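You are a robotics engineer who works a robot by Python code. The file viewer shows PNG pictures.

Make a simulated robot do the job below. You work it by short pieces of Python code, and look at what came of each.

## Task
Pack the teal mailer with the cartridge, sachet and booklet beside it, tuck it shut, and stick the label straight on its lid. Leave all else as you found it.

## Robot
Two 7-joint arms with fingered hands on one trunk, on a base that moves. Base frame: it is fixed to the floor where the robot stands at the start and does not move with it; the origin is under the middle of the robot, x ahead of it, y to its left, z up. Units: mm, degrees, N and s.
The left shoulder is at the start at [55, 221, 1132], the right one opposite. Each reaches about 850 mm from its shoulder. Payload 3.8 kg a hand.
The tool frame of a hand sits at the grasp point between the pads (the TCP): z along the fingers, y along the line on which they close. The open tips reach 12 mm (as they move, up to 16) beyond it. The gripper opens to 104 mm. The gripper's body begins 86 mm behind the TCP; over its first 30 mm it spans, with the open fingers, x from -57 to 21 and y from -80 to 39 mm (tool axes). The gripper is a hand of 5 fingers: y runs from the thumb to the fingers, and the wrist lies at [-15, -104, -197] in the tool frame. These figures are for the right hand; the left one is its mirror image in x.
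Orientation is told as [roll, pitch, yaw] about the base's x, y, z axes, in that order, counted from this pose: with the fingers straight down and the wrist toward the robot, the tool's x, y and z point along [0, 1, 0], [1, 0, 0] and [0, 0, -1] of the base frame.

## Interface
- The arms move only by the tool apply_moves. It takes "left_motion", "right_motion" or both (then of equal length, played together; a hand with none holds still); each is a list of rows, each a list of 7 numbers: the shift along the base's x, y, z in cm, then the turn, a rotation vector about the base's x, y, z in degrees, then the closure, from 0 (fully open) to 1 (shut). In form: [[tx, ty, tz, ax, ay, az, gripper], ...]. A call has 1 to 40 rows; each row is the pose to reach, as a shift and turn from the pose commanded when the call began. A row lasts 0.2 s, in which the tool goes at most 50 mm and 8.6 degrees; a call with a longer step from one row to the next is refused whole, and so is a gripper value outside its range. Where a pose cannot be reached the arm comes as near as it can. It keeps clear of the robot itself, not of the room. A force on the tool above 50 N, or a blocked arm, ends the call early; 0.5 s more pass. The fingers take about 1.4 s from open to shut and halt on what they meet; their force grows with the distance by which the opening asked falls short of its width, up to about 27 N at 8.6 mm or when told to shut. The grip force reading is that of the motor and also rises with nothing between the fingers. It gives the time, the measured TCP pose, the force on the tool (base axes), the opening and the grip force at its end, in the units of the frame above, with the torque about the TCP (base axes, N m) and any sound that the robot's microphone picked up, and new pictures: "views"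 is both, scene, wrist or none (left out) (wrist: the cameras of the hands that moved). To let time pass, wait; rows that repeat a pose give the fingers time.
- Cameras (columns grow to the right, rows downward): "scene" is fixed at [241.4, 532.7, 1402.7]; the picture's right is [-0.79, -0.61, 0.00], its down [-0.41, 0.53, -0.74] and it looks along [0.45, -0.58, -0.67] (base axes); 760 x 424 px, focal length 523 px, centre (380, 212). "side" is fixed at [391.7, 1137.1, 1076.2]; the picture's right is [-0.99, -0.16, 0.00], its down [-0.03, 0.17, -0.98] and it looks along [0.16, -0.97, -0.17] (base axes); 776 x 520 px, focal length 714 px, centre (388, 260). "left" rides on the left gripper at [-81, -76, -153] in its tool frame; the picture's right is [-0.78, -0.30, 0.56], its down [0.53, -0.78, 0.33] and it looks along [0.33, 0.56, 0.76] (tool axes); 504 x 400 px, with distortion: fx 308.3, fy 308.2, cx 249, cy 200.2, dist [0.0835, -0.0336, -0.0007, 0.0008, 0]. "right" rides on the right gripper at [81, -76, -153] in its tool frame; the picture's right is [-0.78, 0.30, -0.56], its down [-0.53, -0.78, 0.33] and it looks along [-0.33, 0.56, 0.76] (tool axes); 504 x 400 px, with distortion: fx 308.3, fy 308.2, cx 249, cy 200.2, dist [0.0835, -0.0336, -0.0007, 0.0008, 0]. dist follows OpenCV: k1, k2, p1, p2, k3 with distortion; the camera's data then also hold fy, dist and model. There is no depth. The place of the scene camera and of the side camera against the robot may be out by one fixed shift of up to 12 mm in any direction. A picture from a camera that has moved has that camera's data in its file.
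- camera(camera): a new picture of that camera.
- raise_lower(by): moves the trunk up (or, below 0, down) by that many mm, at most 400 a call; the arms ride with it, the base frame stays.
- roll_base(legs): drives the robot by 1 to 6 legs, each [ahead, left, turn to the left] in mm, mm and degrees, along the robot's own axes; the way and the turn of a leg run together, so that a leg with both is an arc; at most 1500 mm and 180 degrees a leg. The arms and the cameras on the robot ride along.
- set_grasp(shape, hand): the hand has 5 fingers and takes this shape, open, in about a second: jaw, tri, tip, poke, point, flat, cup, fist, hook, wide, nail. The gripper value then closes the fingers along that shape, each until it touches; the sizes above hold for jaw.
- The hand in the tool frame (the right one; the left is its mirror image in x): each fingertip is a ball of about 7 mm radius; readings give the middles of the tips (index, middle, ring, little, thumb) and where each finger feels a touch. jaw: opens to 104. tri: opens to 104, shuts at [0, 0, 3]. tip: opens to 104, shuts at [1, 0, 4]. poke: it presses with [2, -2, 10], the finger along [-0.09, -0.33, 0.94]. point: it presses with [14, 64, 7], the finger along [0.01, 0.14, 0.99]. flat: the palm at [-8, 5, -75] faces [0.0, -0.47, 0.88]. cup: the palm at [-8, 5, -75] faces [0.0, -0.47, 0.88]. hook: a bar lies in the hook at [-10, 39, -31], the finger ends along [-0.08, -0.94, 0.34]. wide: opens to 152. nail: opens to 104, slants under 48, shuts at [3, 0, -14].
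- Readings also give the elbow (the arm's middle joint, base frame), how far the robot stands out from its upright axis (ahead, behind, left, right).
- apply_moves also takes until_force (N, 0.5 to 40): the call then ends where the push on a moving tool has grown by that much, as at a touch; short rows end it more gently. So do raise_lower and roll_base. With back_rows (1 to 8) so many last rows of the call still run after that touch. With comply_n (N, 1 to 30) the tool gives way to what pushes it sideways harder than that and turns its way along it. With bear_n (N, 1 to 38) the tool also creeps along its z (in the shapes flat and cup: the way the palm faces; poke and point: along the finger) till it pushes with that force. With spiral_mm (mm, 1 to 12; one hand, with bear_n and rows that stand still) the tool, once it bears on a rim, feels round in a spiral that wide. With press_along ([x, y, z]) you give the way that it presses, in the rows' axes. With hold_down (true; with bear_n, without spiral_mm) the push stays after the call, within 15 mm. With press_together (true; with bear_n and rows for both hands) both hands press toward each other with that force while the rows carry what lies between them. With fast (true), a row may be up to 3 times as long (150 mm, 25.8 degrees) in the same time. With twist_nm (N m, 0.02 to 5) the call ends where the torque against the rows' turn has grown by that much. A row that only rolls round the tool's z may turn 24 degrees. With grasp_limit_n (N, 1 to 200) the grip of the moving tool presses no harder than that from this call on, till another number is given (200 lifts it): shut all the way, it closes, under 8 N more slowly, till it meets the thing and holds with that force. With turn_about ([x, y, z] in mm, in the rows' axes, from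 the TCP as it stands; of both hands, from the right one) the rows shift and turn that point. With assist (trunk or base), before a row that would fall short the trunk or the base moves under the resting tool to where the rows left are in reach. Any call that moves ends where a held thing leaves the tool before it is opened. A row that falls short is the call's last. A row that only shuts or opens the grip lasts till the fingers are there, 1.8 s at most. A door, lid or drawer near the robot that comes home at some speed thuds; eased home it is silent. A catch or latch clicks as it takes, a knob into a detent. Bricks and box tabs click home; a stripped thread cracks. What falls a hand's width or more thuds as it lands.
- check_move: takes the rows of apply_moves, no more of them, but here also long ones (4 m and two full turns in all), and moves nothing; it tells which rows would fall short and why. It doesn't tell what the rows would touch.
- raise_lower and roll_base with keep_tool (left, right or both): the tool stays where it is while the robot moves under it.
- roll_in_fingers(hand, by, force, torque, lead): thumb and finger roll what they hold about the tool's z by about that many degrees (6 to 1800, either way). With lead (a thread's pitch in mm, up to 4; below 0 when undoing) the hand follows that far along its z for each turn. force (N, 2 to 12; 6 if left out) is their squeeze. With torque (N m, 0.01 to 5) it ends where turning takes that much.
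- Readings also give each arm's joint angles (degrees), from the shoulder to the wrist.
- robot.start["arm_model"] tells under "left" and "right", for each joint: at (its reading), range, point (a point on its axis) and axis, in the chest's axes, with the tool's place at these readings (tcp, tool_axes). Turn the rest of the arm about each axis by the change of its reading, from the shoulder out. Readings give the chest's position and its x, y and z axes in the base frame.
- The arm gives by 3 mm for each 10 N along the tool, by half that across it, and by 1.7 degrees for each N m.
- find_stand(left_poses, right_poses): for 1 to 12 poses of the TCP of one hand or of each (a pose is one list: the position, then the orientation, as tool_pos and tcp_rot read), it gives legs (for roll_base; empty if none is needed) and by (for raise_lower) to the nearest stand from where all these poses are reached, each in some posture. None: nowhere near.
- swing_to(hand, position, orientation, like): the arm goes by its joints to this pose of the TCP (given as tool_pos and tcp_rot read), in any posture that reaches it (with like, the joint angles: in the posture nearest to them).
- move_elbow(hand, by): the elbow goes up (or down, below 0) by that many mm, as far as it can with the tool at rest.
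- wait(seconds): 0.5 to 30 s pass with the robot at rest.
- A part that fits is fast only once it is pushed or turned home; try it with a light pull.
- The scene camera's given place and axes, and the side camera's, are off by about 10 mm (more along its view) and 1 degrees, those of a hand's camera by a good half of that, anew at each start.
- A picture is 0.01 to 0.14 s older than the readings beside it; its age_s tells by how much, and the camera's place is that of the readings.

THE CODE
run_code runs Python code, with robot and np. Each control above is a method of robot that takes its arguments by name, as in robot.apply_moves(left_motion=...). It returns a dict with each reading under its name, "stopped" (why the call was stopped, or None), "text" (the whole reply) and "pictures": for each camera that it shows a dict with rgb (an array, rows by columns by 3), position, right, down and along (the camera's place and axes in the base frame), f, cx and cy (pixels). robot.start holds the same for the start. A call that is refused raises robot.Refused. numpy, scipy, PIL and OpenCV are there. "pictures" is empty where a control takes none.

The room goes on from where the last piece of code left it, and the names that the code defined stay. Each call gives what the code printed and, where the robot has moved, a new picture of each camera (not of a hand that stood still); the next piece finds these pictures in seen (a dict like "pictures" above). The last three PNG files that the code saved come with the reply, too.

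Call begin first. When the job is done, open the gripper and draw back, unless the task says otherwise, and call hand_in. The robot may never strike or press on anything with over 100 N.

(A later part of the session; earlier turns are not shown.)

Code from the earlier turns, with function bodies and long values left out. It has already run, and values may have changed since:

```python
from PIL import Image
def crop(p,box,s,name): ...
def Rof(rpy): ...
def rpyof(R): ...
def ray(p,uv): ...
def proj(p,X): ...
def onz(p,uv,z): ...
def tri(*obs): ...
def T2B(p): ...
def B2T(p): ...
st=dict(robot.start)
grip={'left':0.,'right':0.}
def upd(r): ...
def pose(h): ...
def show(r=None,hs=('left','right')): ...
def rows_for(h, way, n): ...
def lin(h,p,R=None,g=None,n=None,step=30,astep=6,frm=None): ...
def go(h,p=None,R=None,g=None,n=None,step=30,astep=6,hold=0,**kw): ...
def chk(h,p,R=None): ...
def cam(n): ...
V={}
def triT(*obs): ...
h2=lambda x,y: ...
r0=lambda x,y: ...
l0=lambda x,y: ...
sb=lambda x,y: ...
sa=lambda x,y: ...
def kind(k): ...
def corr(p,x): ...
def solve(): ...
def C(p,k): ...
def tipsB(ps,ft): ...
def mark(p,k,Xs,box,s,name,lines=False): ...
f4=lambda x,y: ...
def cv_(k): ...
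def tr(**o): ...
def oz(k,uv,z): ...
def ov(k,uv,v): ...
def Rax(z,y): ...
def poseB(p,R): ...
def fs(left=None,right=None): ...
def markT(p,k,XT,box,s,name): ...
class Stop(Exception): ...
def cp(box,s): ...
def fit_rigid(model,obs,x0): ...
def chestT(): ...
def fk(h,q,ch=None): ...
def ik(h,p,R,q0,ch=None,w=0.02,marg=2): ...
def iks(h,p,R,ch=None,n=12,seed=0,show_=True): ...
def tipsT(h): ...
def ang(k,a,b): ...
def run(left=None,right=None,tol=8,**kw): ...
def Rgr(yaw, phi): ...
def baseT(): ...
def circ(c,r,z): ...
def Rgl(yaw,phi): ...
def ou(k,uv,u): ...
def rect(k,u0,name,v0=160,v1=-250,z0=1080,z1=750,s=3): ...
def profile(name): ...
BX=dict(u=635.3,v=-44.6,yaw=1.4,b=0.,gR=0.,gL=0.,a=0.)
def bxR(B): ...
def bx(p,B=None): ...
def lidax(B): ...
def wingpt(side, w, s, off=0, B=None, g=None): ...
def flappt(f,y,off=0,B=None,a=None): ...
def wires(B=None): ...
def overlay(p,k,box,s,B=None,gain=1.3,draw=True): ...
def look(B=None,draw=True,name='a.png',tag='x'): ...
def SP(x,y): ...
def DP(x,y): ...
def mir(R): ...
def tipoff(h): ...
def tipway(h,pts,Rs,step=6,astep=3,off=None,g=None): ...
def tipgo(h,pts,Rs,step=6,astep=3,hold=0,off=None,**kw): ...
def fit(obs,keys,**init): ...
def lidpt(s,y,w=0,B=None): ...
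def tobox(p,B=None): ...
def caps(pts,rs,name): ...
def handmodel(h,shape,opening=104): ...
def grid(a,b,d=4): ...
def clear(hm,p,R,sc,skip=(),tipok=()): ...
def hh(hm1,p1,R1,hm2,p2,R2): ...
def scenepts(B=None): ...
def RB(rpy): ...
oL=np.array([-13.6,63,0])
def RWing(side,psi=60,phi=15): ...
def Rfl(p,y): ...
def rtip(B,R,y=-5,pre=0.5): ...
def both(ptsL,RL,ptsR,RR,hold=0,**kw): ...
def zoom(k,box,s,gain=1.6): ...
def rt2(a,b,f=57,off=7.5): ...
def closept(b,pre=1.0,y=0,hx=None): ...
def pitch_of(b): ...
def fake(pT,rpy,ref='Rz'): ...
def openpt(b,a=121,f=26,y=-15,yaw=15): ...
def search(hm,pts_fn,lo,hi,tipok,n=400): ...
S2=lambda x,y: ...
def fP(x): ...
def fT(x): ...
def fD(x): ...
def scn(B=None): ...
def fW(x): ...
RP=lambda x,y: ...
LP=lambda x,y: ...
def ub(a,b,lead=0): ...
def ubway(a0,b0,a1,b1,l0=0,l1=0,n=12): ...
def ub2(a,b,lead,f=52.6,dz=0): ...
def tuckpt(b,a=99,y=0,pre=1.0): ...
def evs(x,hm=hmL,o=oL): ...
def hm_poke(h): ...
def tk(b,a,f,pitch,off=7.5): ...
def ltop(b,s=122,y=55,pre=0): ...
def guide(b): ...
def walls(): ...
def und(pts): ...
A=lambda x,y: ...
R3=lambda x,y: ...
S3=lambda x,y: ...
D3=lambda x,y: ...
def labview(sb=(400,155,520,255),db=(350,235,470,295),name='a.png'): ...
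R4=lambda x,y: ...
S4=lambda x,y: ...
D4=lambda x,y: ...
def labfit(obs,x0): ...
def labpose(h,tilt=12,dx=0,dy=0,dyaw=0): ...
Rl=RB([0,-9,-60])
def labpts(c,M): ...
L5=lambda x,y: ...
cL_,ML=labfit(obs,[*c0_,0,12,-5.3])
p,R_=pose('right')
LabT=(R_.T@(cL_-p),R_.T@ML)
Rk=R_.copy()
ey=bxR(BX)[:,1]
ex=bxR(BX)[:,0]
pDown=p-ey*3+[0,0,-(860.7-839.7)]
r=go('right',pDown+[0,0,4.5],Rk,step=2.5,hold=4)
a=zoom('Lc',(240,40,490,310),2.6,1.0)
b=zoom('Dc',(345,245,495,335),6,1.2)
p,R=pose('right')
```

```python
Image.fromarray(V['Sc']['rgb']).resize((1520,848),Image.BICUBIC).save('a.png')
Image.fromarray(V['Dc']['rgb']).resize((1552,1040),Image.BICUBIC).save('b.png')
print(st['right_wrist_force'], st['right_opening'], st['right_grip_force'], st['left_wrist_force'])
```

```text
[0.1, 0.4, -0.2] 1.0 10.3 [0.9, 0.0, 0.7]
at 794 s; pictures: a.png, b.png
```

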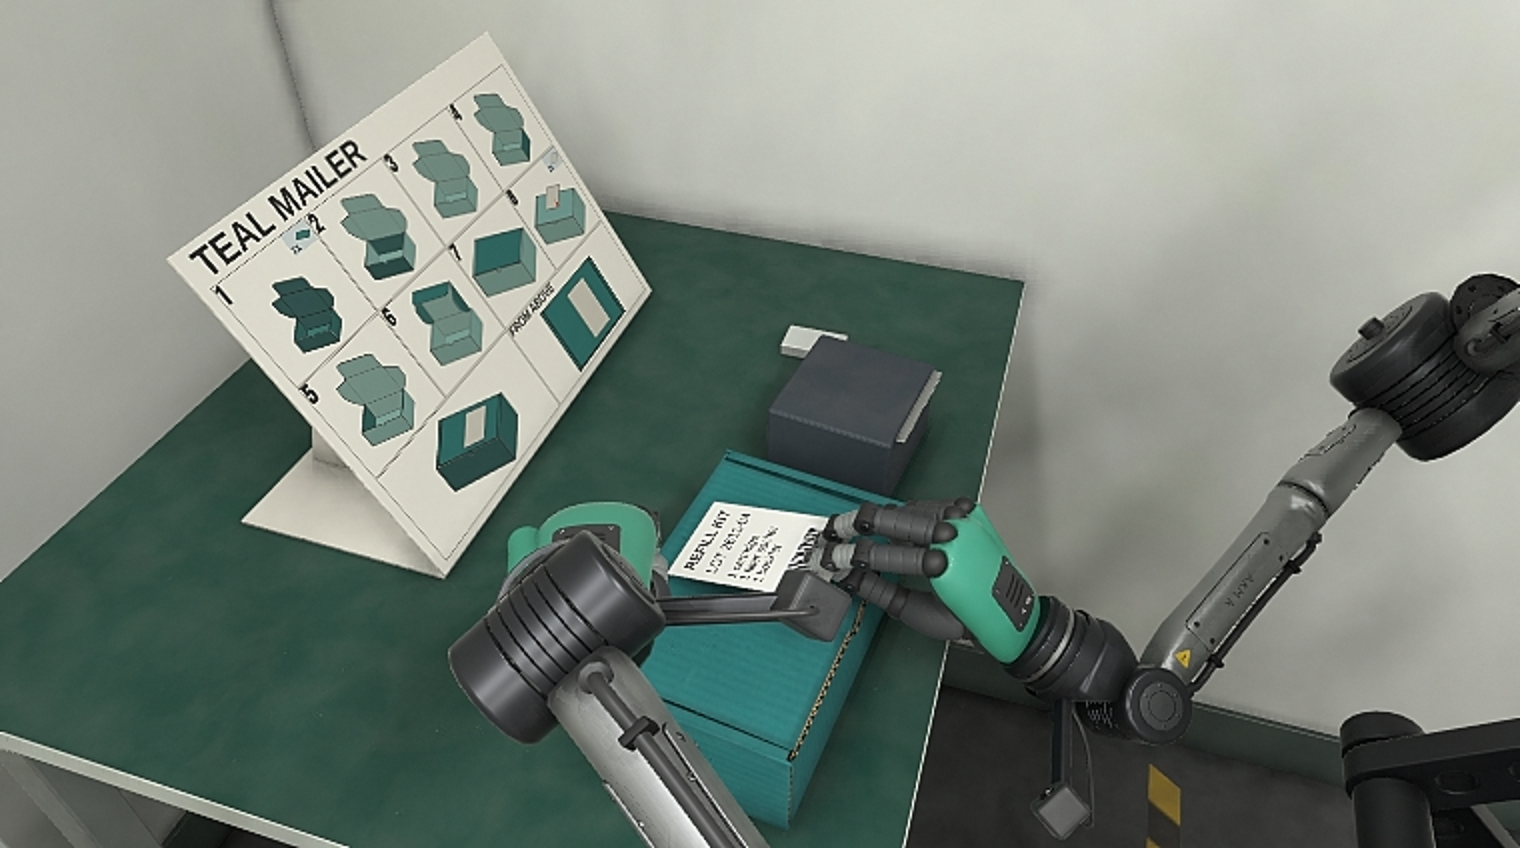

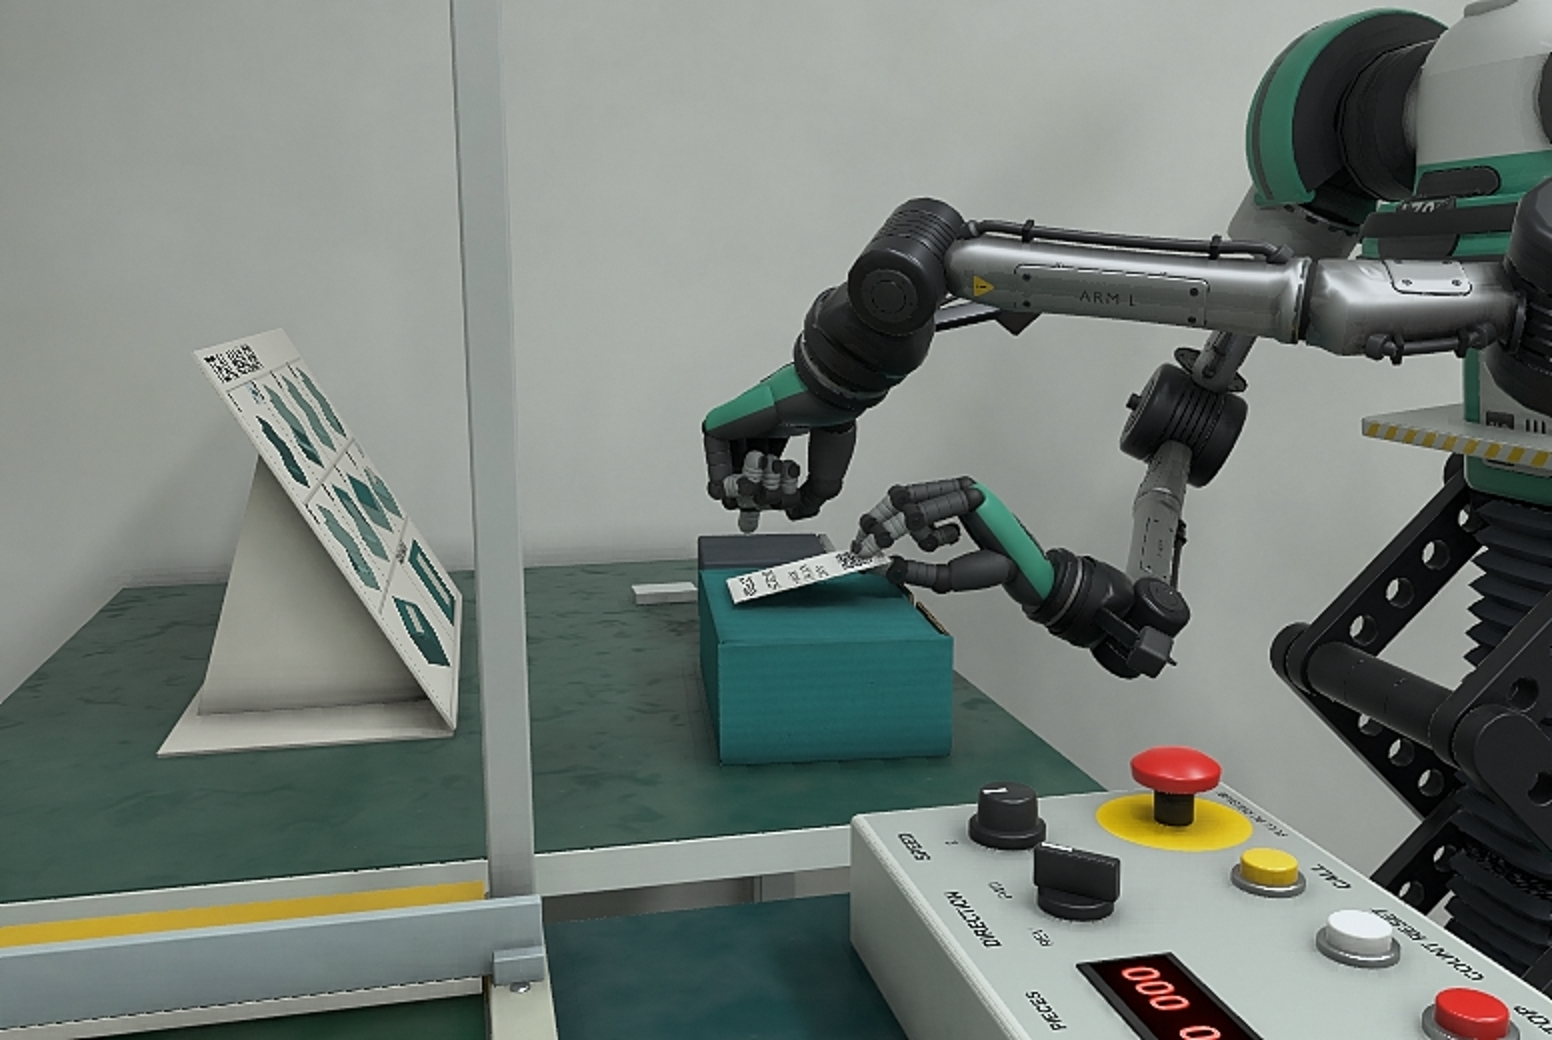

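```python
p0,_=pose('right')
r=go('right',p0,Rk,n=1,hold=3); F0=B2T(r['right_mean force']); print('F0',F0.round(2))
for z in (866.5,864.5,863.0):
    r=go('right',[pDown[0],pDown[1],z],Rk,n=3,hold=4)
    print(z,pose('right')[0],(B2T(r['right_mean force'])-F0).round(2), st['right_opening'], r.get('heard'))
labview(sb=(310,230,450,330),db=(350,255,470,315))
```

```text
right pos [508.  -48.6 869.4] rpy [-17.3 -79.4  12.2] F [-0.1 -0.3  0.2] open 1.0 gf 9.9 q [24, 25, -70, 88, -97, -76, 115]
right_touch [[9.2, 0.7, 3.2], [-9.1, 0.3, 2.7], None, None, [-0.4, -0.2, 1.7]]
F0 [ 0.2 -0.2  0.2]
right pos [508.  -48.9 865. ] rpy [-17.2 -79.4  12.1] F [-1.   0.6  0. ] open 1.0 gf 10.2 q [24, 25, -70, 87, -98, -76, 115]
right_touch [[9.1, 1.6, 2.6], [-8.5, -0.1, 2.9], None, None, [-0.3, -0.4, 1.8]]
866.5 [508.  -48.9 865. ] [-0.2  0.1 -0.1] 1.0 None
right pos [509.7 -49.1 864.1] rpy [-17.2 -79.4  12.1] F [ 0.  -0.8  0.7] open 1.7 gf 10.4 q [24, 25, -70, 87, -98, -76, 116]
right_touch [[8.1, 0.0, 2.7], [-9.4, -1.5, 3.3], None, None, [-1.1, -0.5, 2.0]]
864.5 [509.7 -49.1 864.1] [ 0.   0.2 -0.3] 1.7 None
right pos [507.9 -47.8 863.5] rpy [-17.2 -79.4  12.1] F [0.2 0.3 0.2] open 0.6 gf 9.6 q [24, 24, -70, 86, -98, -76, 116]
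right_touch [[7.9, 1.1, 4.7], [-8.5, -0.4, 2.9], None, None, [-0.5, -0.8, 1.6]]
863.0 [507.9 -47.8 863.5] [-0.6  0.3 -0.3] 0.6 None
at 799 s; pictures: scene, right, side, a.png
```

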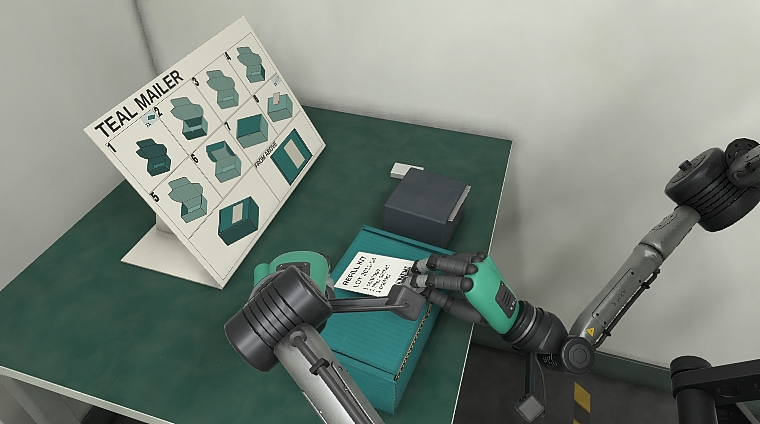

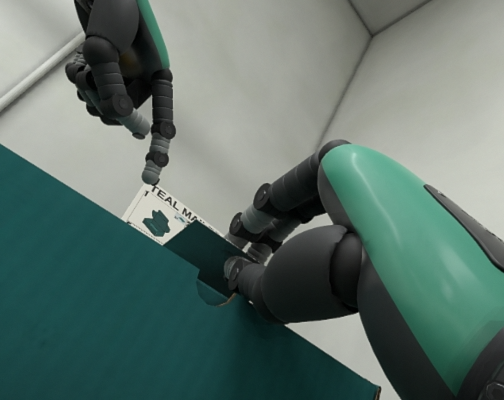

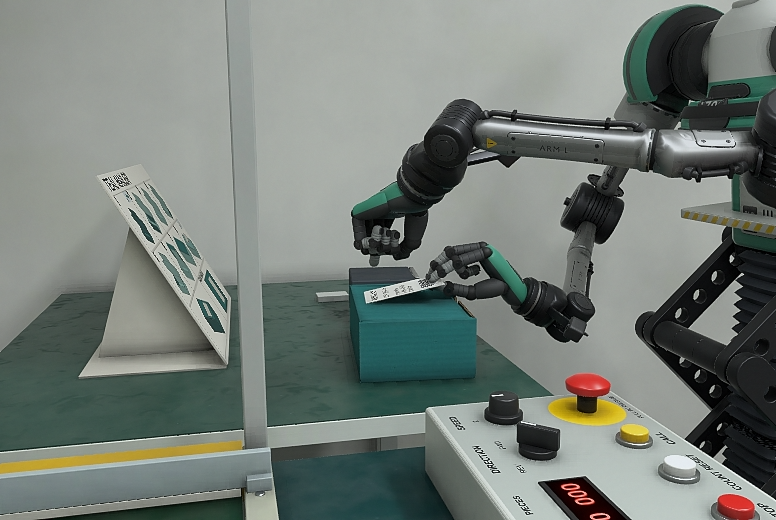

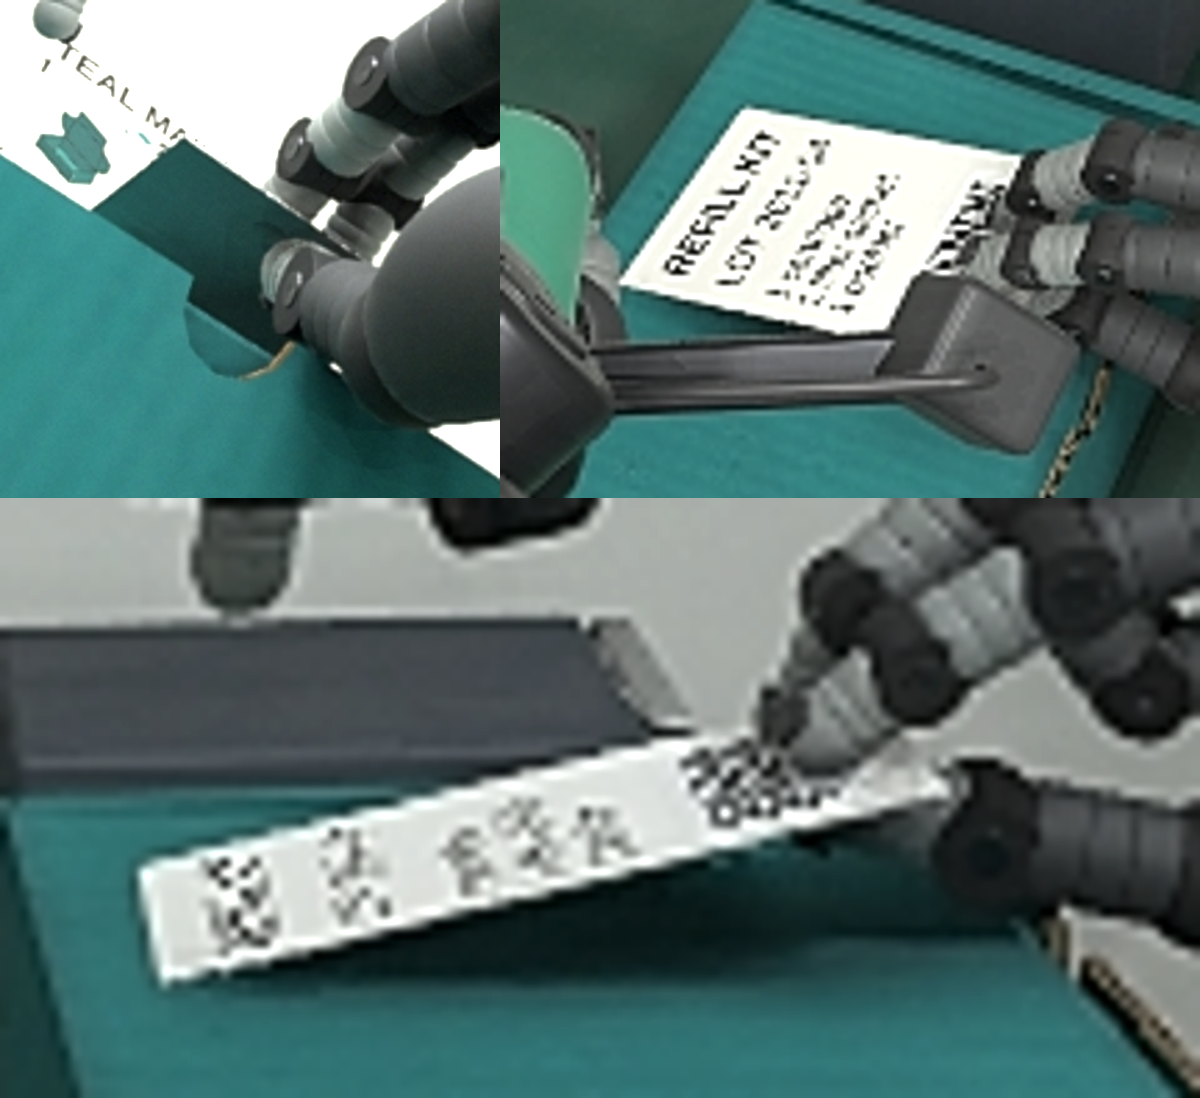

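```python
r=tipgo('left',[bx([-26,-19.5,885]),bx([-26,-19.5,861])],Rl,step=8,hold=4,off=oL)
FL0=B2T(r['left_mean force']); print(FL0, tobox(tipsT('left')[0]))
V['Lc']=cam('left'); V['Dc']=cam('side')
a=zoom('Lc',(0,0,504,400),2,1.2); c=zoom('Dc',(340,245,480,320),1008/140,1.1)
n=min(a.shape[1],c.shape[1]); Image.fromarray(np.vstack([a[:,:n],c[:,:n]])).save('a.png')
```

```text
left pos [588.    6.6 849.9] rpy [  0.   -9.  -65.5] F [ 0.2 -1.1 -0.1] open 96.3 gf 0.1 q [62, 23, -62, 70, 81, -50, -35]
right_touch [[8.3, 0.9, 3.8], [-8.9, -1.5, 3.2], None, None, [-0.7, -1.1, 2.9]]
  tip [599.9 -55.3 859.9] meanF [0.06, 0.11, 0.17] [651.0, 354.0, 392.0, 392.0]
[0.1 0.1 0.2] [-28.5 -18.7 859.9]
at 802 s; pictures: scene, left, side, a.png
```

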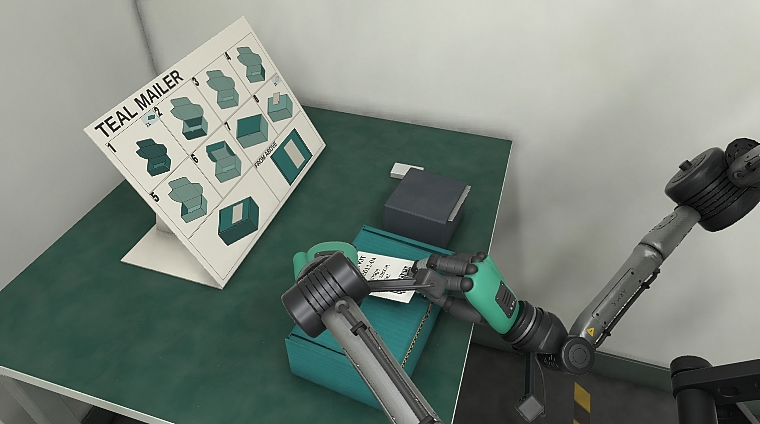

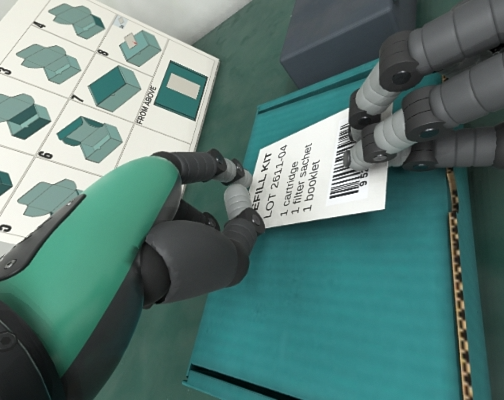

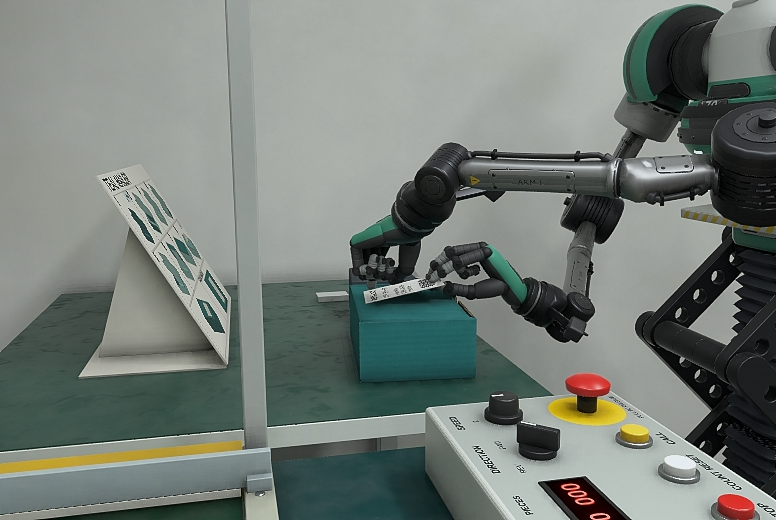

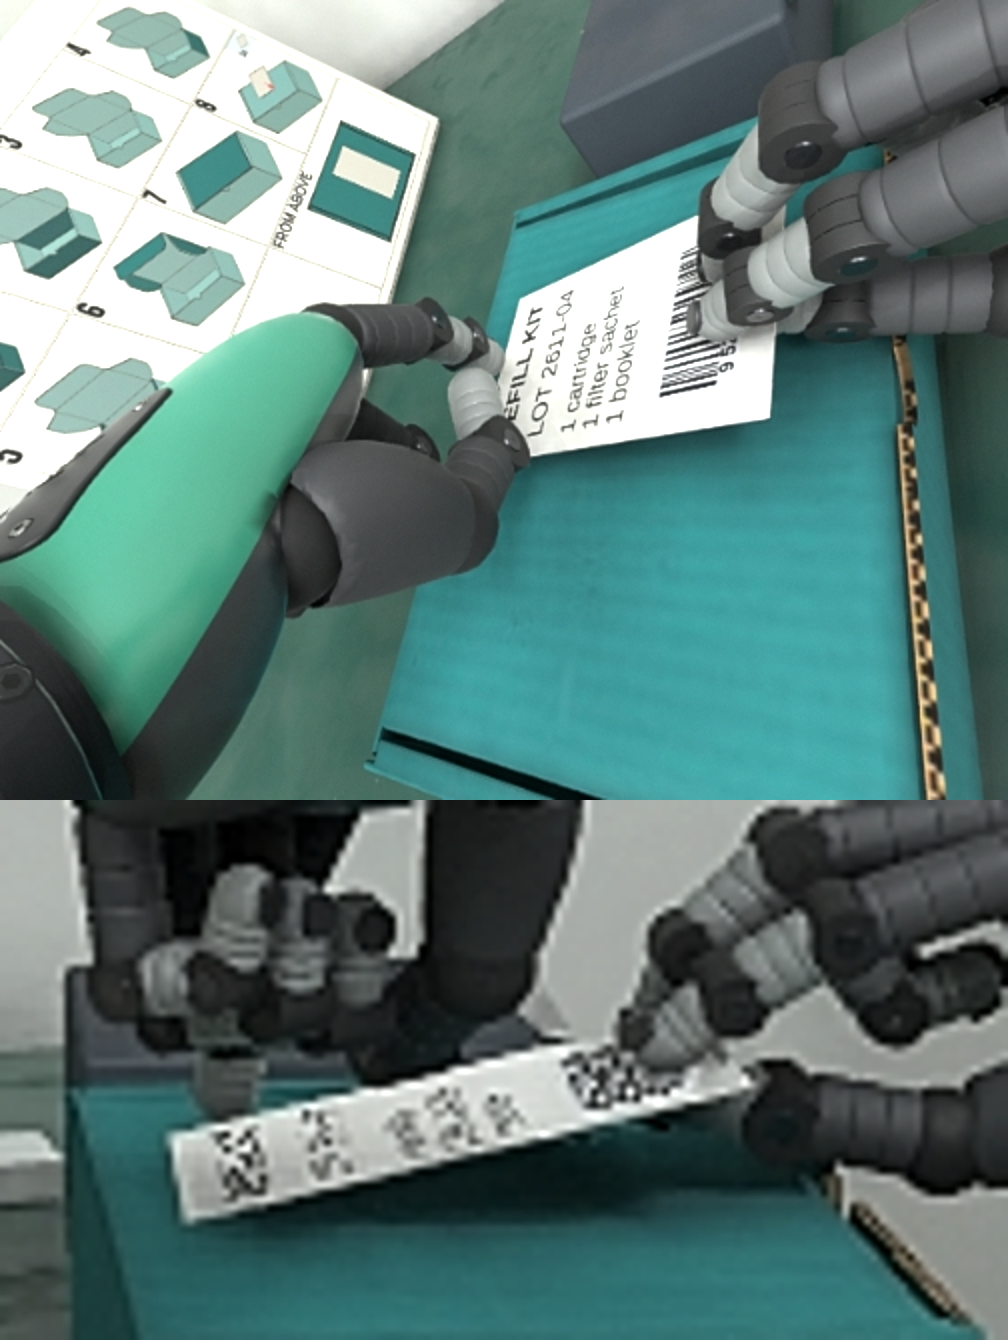

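```python
for z in (854,851,849,847.5,846,844.5,843,841.5):
    r=tipgo('left',[bx([-25.5,-19.5,z])],Rl,step=2,hold=4,off=oL)
    F=B2T(r['left_mean force'])-FL0
    print('>>',z,tobox(tipsT('left')[0]),F.round(2), r.get('left_touch'), 'R',B2T(r['right_mean force']).round(2) if 'right_mean force' in r else '', r.get('heard'))
    if F[2]>2.2: break
V['Lc']=cam('left'); V['Dc']=cam('side')
a=zoom('Lc',(150,50,504,300),1008/354,1.1); c=zoom('Dc',(340,245,480,320),1008/140,1.1)
n=min(a.shape[1],c.shape[1]); Image.fromarray(np.vstack([a[:,:n],c[:,:n]])).save('a.png')
```

```text
left pos [590.    6.  844.6] rpy [  0.   -9.  -65.5] F [-0.7  0.1 -0.4] open 96.3 gf 0.0 q [62, 23, -62, 70, 81, -50, -36]
right_touch [[8.3, 0.1, 4.7], [-9.4, -1.2, 3.6], None, None, [-0.7, -0.8, 2.7]]
  tip [601.9 -55.9 854.6] meanF [0.3, 0.15, -0.06] [652.0, 354.0, 389.0, 392.0]
>> 854 [-26.5 -19.1 854.6] [ 0.2  0.1 -0.2] None R [-0.1  0.1 -0. ] None
left pos [587.8   5.7 842.2] rpy [  0.   -9.  -65.5] F [ 0.6 -0.1  0.2] open 96.3 gf 0.0 q [61, 23, -62, 70, 81, -50, -36]
right_touch [[8.4, 0.0, 2.3], [-8.8, -0.2, 2.5], None, None, [-1.2, 0.1, 1.9]]
  tip [599.8 -56.2 852.2] meanF [-0.01, -0.28, -0.21] [651.0, 354.0, 389.0, 392.0]
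>> 851 [-28.5 -19.6 852.2] [-0.1 -0.4 -0.4] None R [ 0.1 -0.5  0.1] None
left pos [590.3   5.2 839.2] rpy [  0.   -9.1 -64.9] F [-0.8  1.   0.2] open 96.3 gf 0.2 q [61, 22, -62, 69, 81, -49, -36]
left_touch [[-14.8, 60.3, 5.9], None, None, None, None]
right_touch [[9.4, 1.1, 2.8], [-8.4, 0.2, 3.1], None, None, [-0.9, 0.1, 3.0]]
  tip [604.7 -57.1 849. ] meanF [-0.05, 0.09, 0.74] [652.0, 354.0, 388.0, 392.0]
>> 849 [-23.6 -20.  849. ] [-0.1 -0.   0.6] [[-14.8, 60.3, 5.9], None, None, None, None] R [-0.3  0.1 -0.1] None
left pos [588.6   6.5 837.5] rpy [ -0.1  -9.4 -65.3] F [ 2.1 -0.8  3.1] open 0.0 gf 0.1 q [61, 23, -62, 69, 81, -49, -36]
left_touch [[-14.4, 61.9, 5.4], None, None, None, None]
right_touch [[9.4, 0.4, 3.3], [-9.1, -1.5, 3.3], None, None, [-0.7, -0.8, 3.2]]
  tip [603.7 -56.6 847.5] meanF [1.02, 0.18, 1.98] [651.0, 354.0, 389.0, 392.0]
>> 847.5 [-24.6 -19.7 847.5] [1.  0.1 1.8] [[-14.4, 61.9, 5.4], None, None, None, None] R [-0.2 -0.3 -0.1] None
left pos [589.9   4.8 836.6] rpy [ -0.1  -9.4 -65.1] F [0.9 0.  3.5] open 96.1 gf 0.0 q [61, 22, -62, 68, 81, -49, -36]
left_touch [[-14.0, 60.7, 3.5], None, None, None, None]
right_touch [[9.3, 0.2, 3.2], [-8.9, -1.5, 2.9], None, None, [-1.4, -0.8, 3.4]]
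  tip [602.9 -57.4 847.9] meanF [0.92, -0.15, 4.18] [652.0, 354.0, 387.0, 392.0]
>> 846 [-25.3 -20.5 847.9] [ 0.9 -0.3  4. ] [[-14.0, 60.7, 3.5], None, None, None, None] R [-0.1 -0.2 -0.5] None
at 809 s; pictures: scene, left, side, a.png
```

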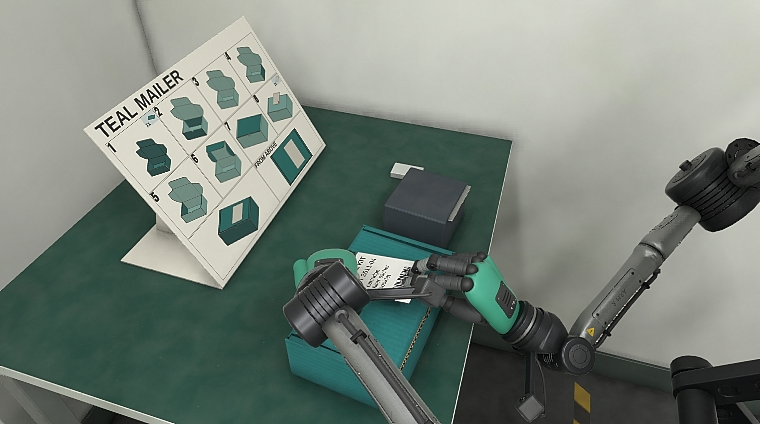

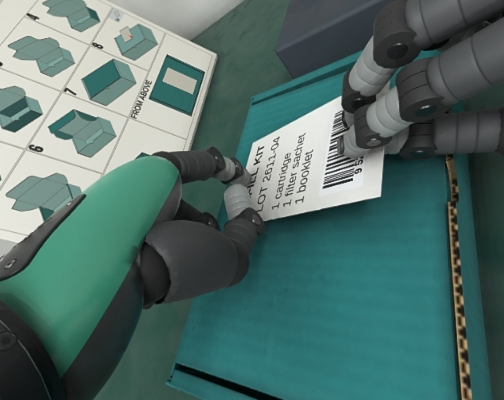

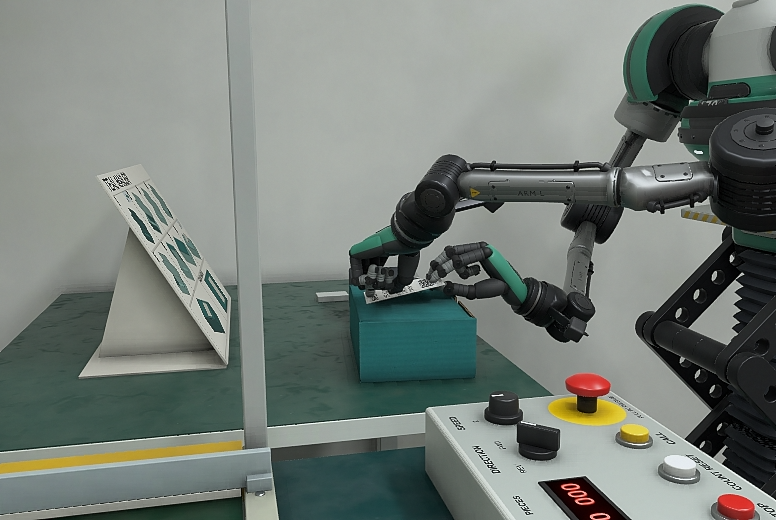

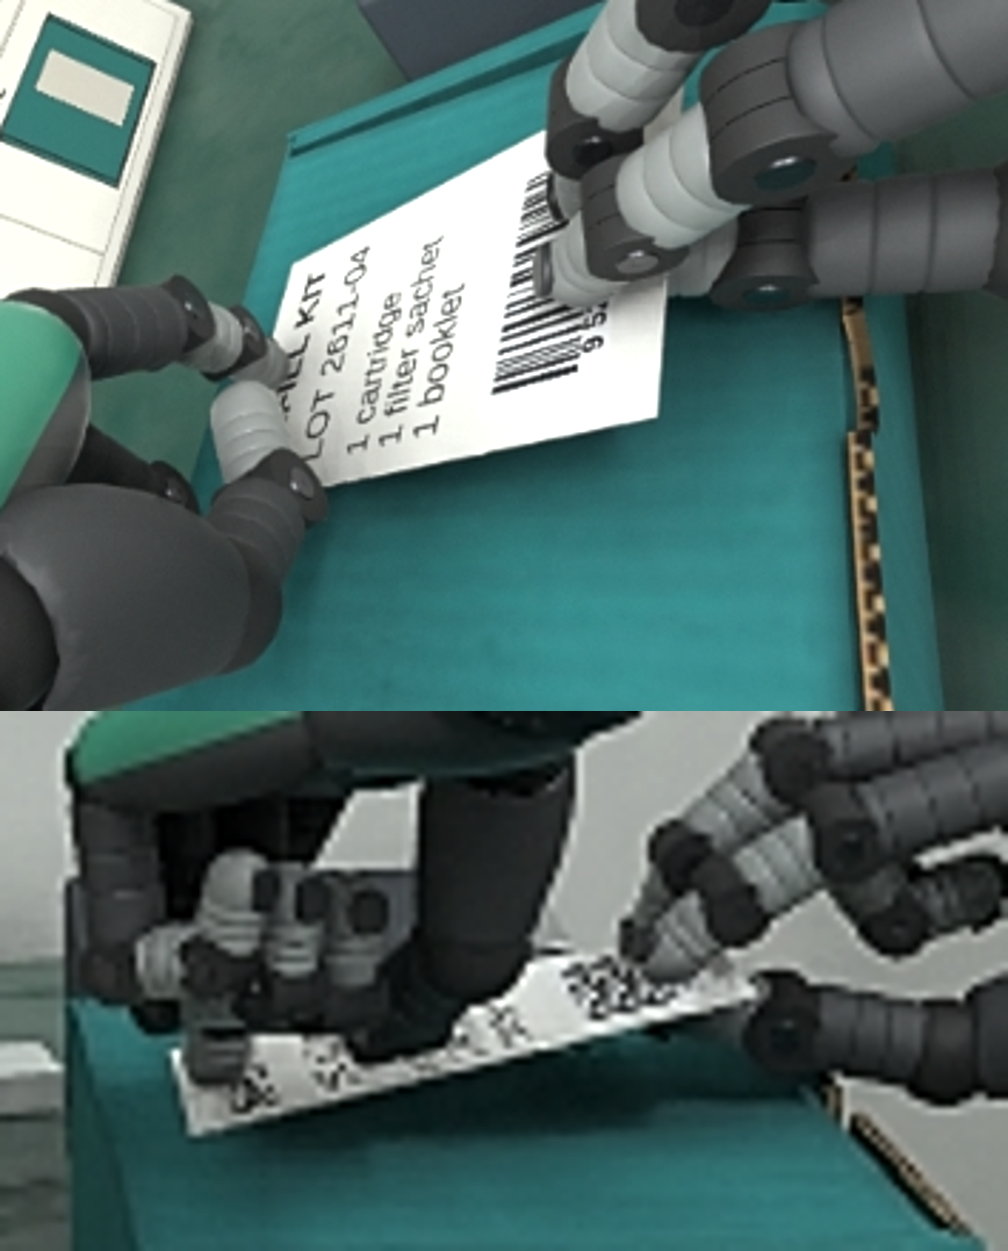

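```python
r=robot.apply_moves(left_motion=[[0,0,0,0,0,0,grip['left']]]*3,bear_n=4,press_along=[0,0,-1],hold_down=True); upd(r)
print(r['text'][-700:])
print(tobox(tipsT('left')[0]))
p,_=pose('right'); 
grip['right']=0.92
r=run(right=[(p+[0,0,1.5],Rk,0.96),(p+[0,0,3],Rk,0.92)]+[(p+[0,0,3],Rk,0.92)]*4)
print(st['right_opening'],tobox(tipsT('right')),B2T(r['right_mean force']).round(2),B2T(r['left_mean force']).round(2) if 'left_mean force' in r else '',r.get('right_touch'))
V['Lc']=cam('left'); V['Dc']=cam('side')
a=zoom('Lc',(150,50,504,300),1008/354,1.1); c=zoom('Dc',(340,245,480,320),1008/140,1.1)
n=min(a.shape[1],c.shape[1]); Image.fromarray(np.vstack([a[:,:n],c[:,:n]])).save('a.png')
```

```text
ue: [-0.01, -0.03, -0.03]
right_opening: 0.0
right_grip_force: 10.2
right_shape: tri
right_fingertips: [[7.7, 5.0, 3.7], [-10.0, 5.0, 3.4], [-24.7, -4.8, -64.5], [-37.1, -4.5, -70.4], [-0.8, -6.5, 2.3]]
right_touch: [[8.8, -0.3, 3.3], [-8.1, -0.9, 2.8], -, -, [-1.4, -0.8, 3.2]]
right_joint angles: [24.0, 24.5, -69.7, 86.2, -97.8, -76.4, 115.7]
right_elbow: [229.3, -237.9, 924.5]
left joints allow a turn about the tool's z of: [40.0, -150.0]
trunk travel left (down, up): [-261.0, 196.0]
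robot x, y, heading: [-7.3, 5.4, 20.5]
stands out: [652.0, 354.0, 387.0, 392.0]
chest position: [-6.9, 10.7, 1189.1]
chest axes: [[0.9327, 0.3462, -0.1008], [-0.348, 0.9375, -0.0001], [0.0945, 0.0352, 0.9949]]
[-25.7 -20.  848.3]
right pos [508.7 -48.  867. ] rpy [-17.2 -79.4  12.1] F [0.3 0.2 1.6] open 9.7 gf 0.0 q [24, 25, -70, 87, -98, -76, 115]
left_touch [[-15.0, 60.7, 3.8], None, None, None, None]
right_touch [None, None, None, None, [0.6, -32.3, -26.8]]
9.7 [[-114.1  -10.5  876. ]
 [-115.8  -28.5  876.1]
 [-184.1  -44.7  875. ]
 [-189.8  -57.1  877. ]
 [-119.5  -20.3  856.7]] [-0.5  0.  -0.3] [1.1 0.1 4.2] [None, None, None, None, [0.6, -32.3, -26.8]]
at 812 s; pictures: scene, right, side, a.png
```

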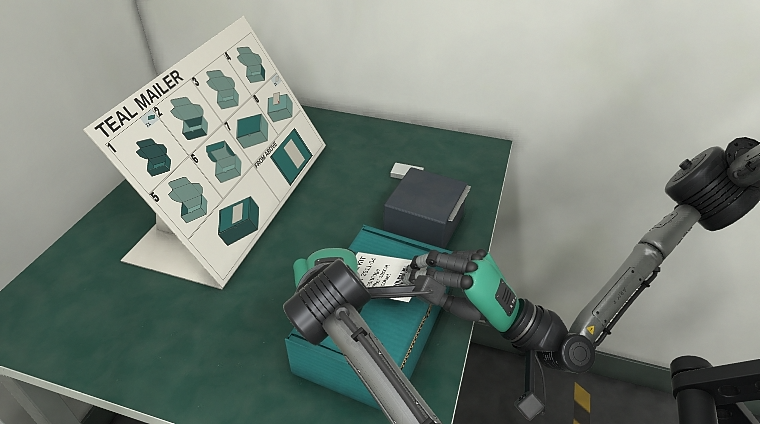

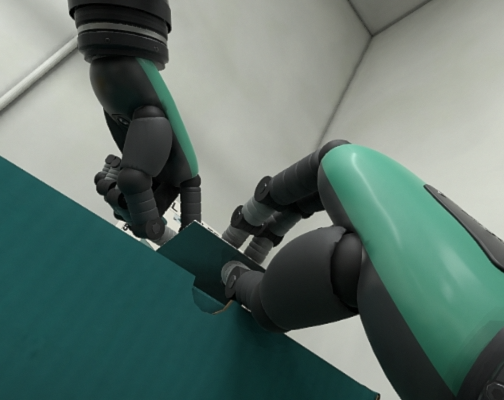

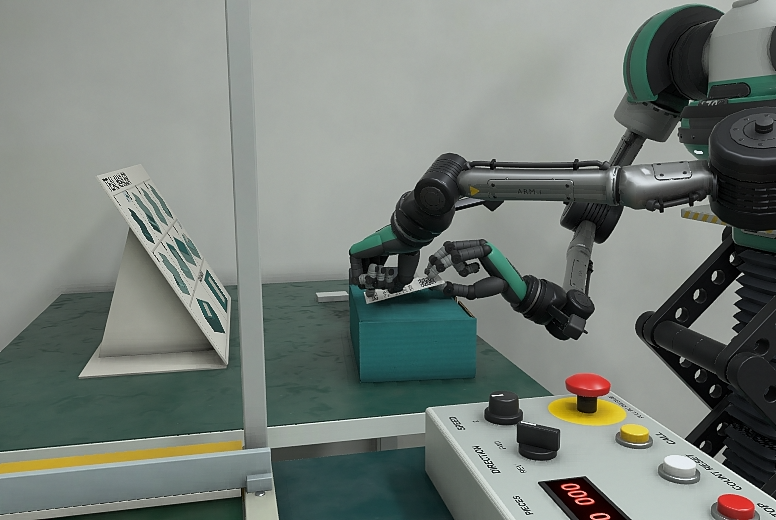

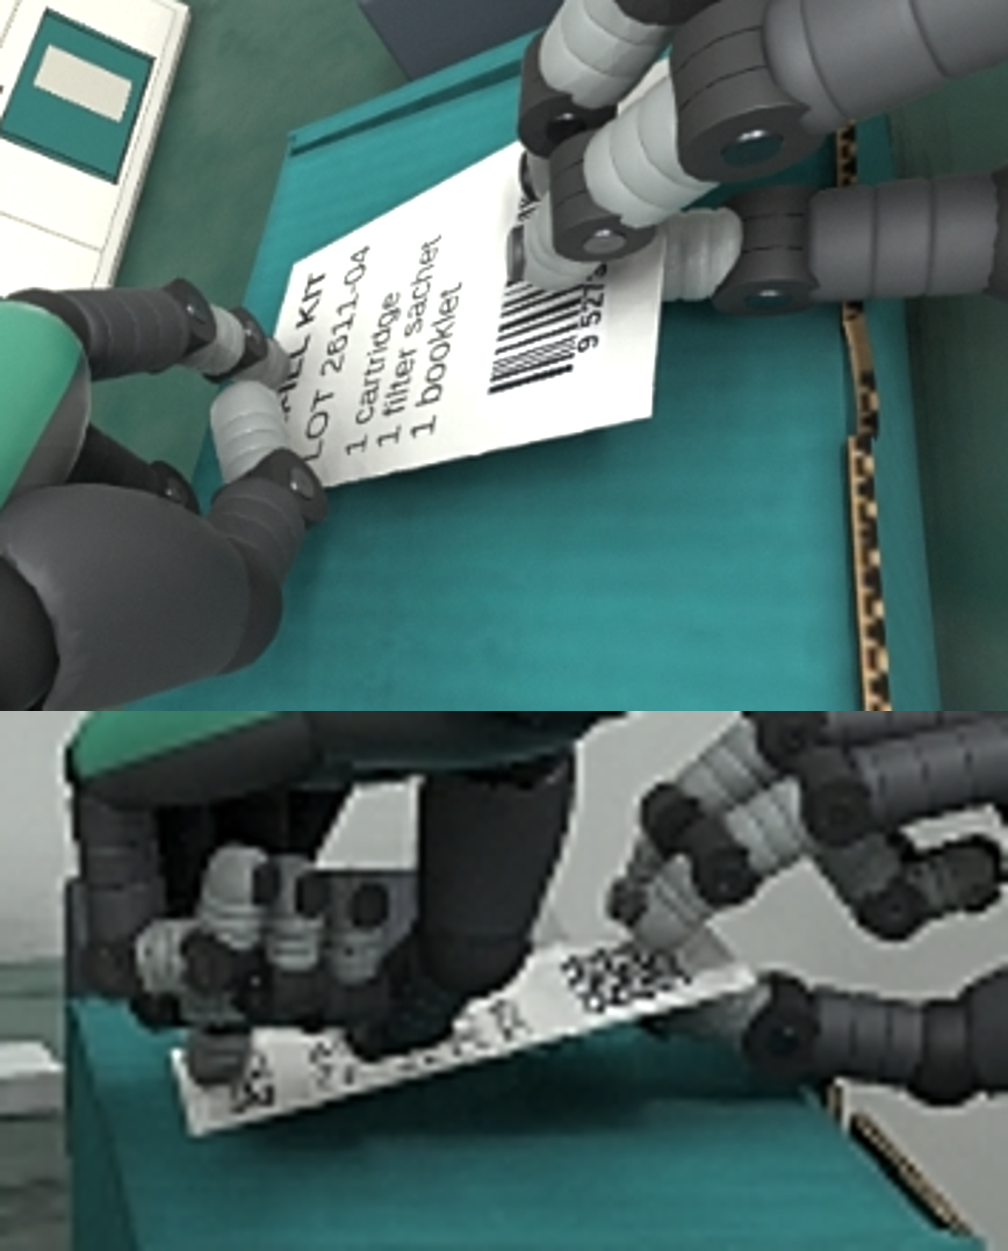

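```python
V['Rc']=cam('right'); V['Dc2']=cam('side')
a=zoom('Rc',(140,180,300,340),5,2.2); c=zoom('Dc2',(410,255,480,315),800/60,1.3)
n=min(a.shape[0],c.shape[0]); Image.fromarray(np.hstack([a[:n],c[:n]])).save('a.png')
p,R=pose('right'); print(tobox(p+R@np.array([0.6,-32.3,-26.8])))
print(st['right_fingertips'])
```

```text
[-152.   -21.   839.9]
[[8.8, 10.4, 4.2], [-9.2, 9.2, 2.5], [-24.7, -4.8, -64.5], [-37.1, -4.5, -70.4], [0.1, -10.1, 2.3]]
at 812 s; pictures: a.png
```

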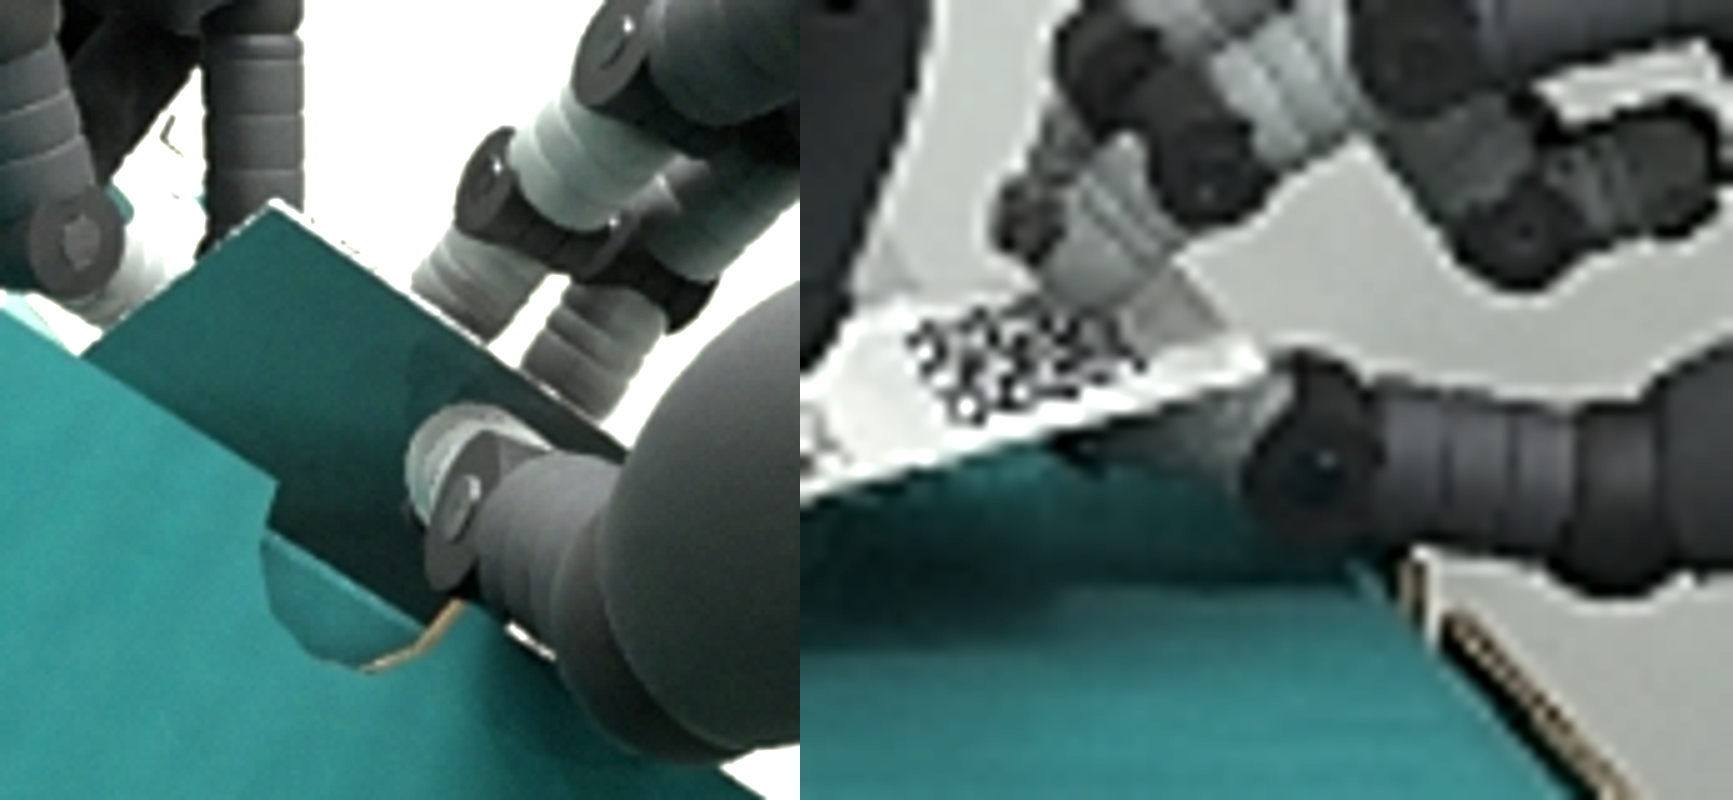

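```python
p,_=pose('right')
w=[(p+[0,0,1.5],Rk,0.92)]+[(p+[0,0,2]-ex*d,Rk,0.92) for d in (1.5,3,5,7,9,11,13,15,17,19,21,24,27,30,34,38,43)]
w+= [w[-1]]*3
r=run(right=w)
print(tobox(tipsT('right'))[4],B2T(r['right_mean force']).round(2),B2T(r['left_mean force']).round(2),r.get('right_touch'),r.get('heard'), tobox(tipsT('left')[0]))
V['Lc']=cam('left'); V['Dc']=cam('side')
a=zoom('Lc',(150,50,504,300),1008/354,1.1); c=zoom('Dc',(340,245,480,320),1008/140,1.1)
n=min(a.shape[1],c.shape[1]); Image.fromarray(np.vstack([a[:,:n],c[:,:n]])).save('a.png')
```

```text
right pos [465.7 -44.5 869. ] rpy [-17.5 -79.4  12.4] F [-0.   1.1 -0.8] open 9.6 gf 0.1 q [21, 27, -72, 93, -99, -80, 112]
left_touch [[-14.2, 62.0, 5.0], None, None, None, None]
[-163.6  -21.1  857. ] [-0.3 -0.  -0.1] [ 0.1 -0.   3.5] None None [-26.6 -19.1 846.1]
at 816 s; pictures: scene, right, left, side, a.png
```

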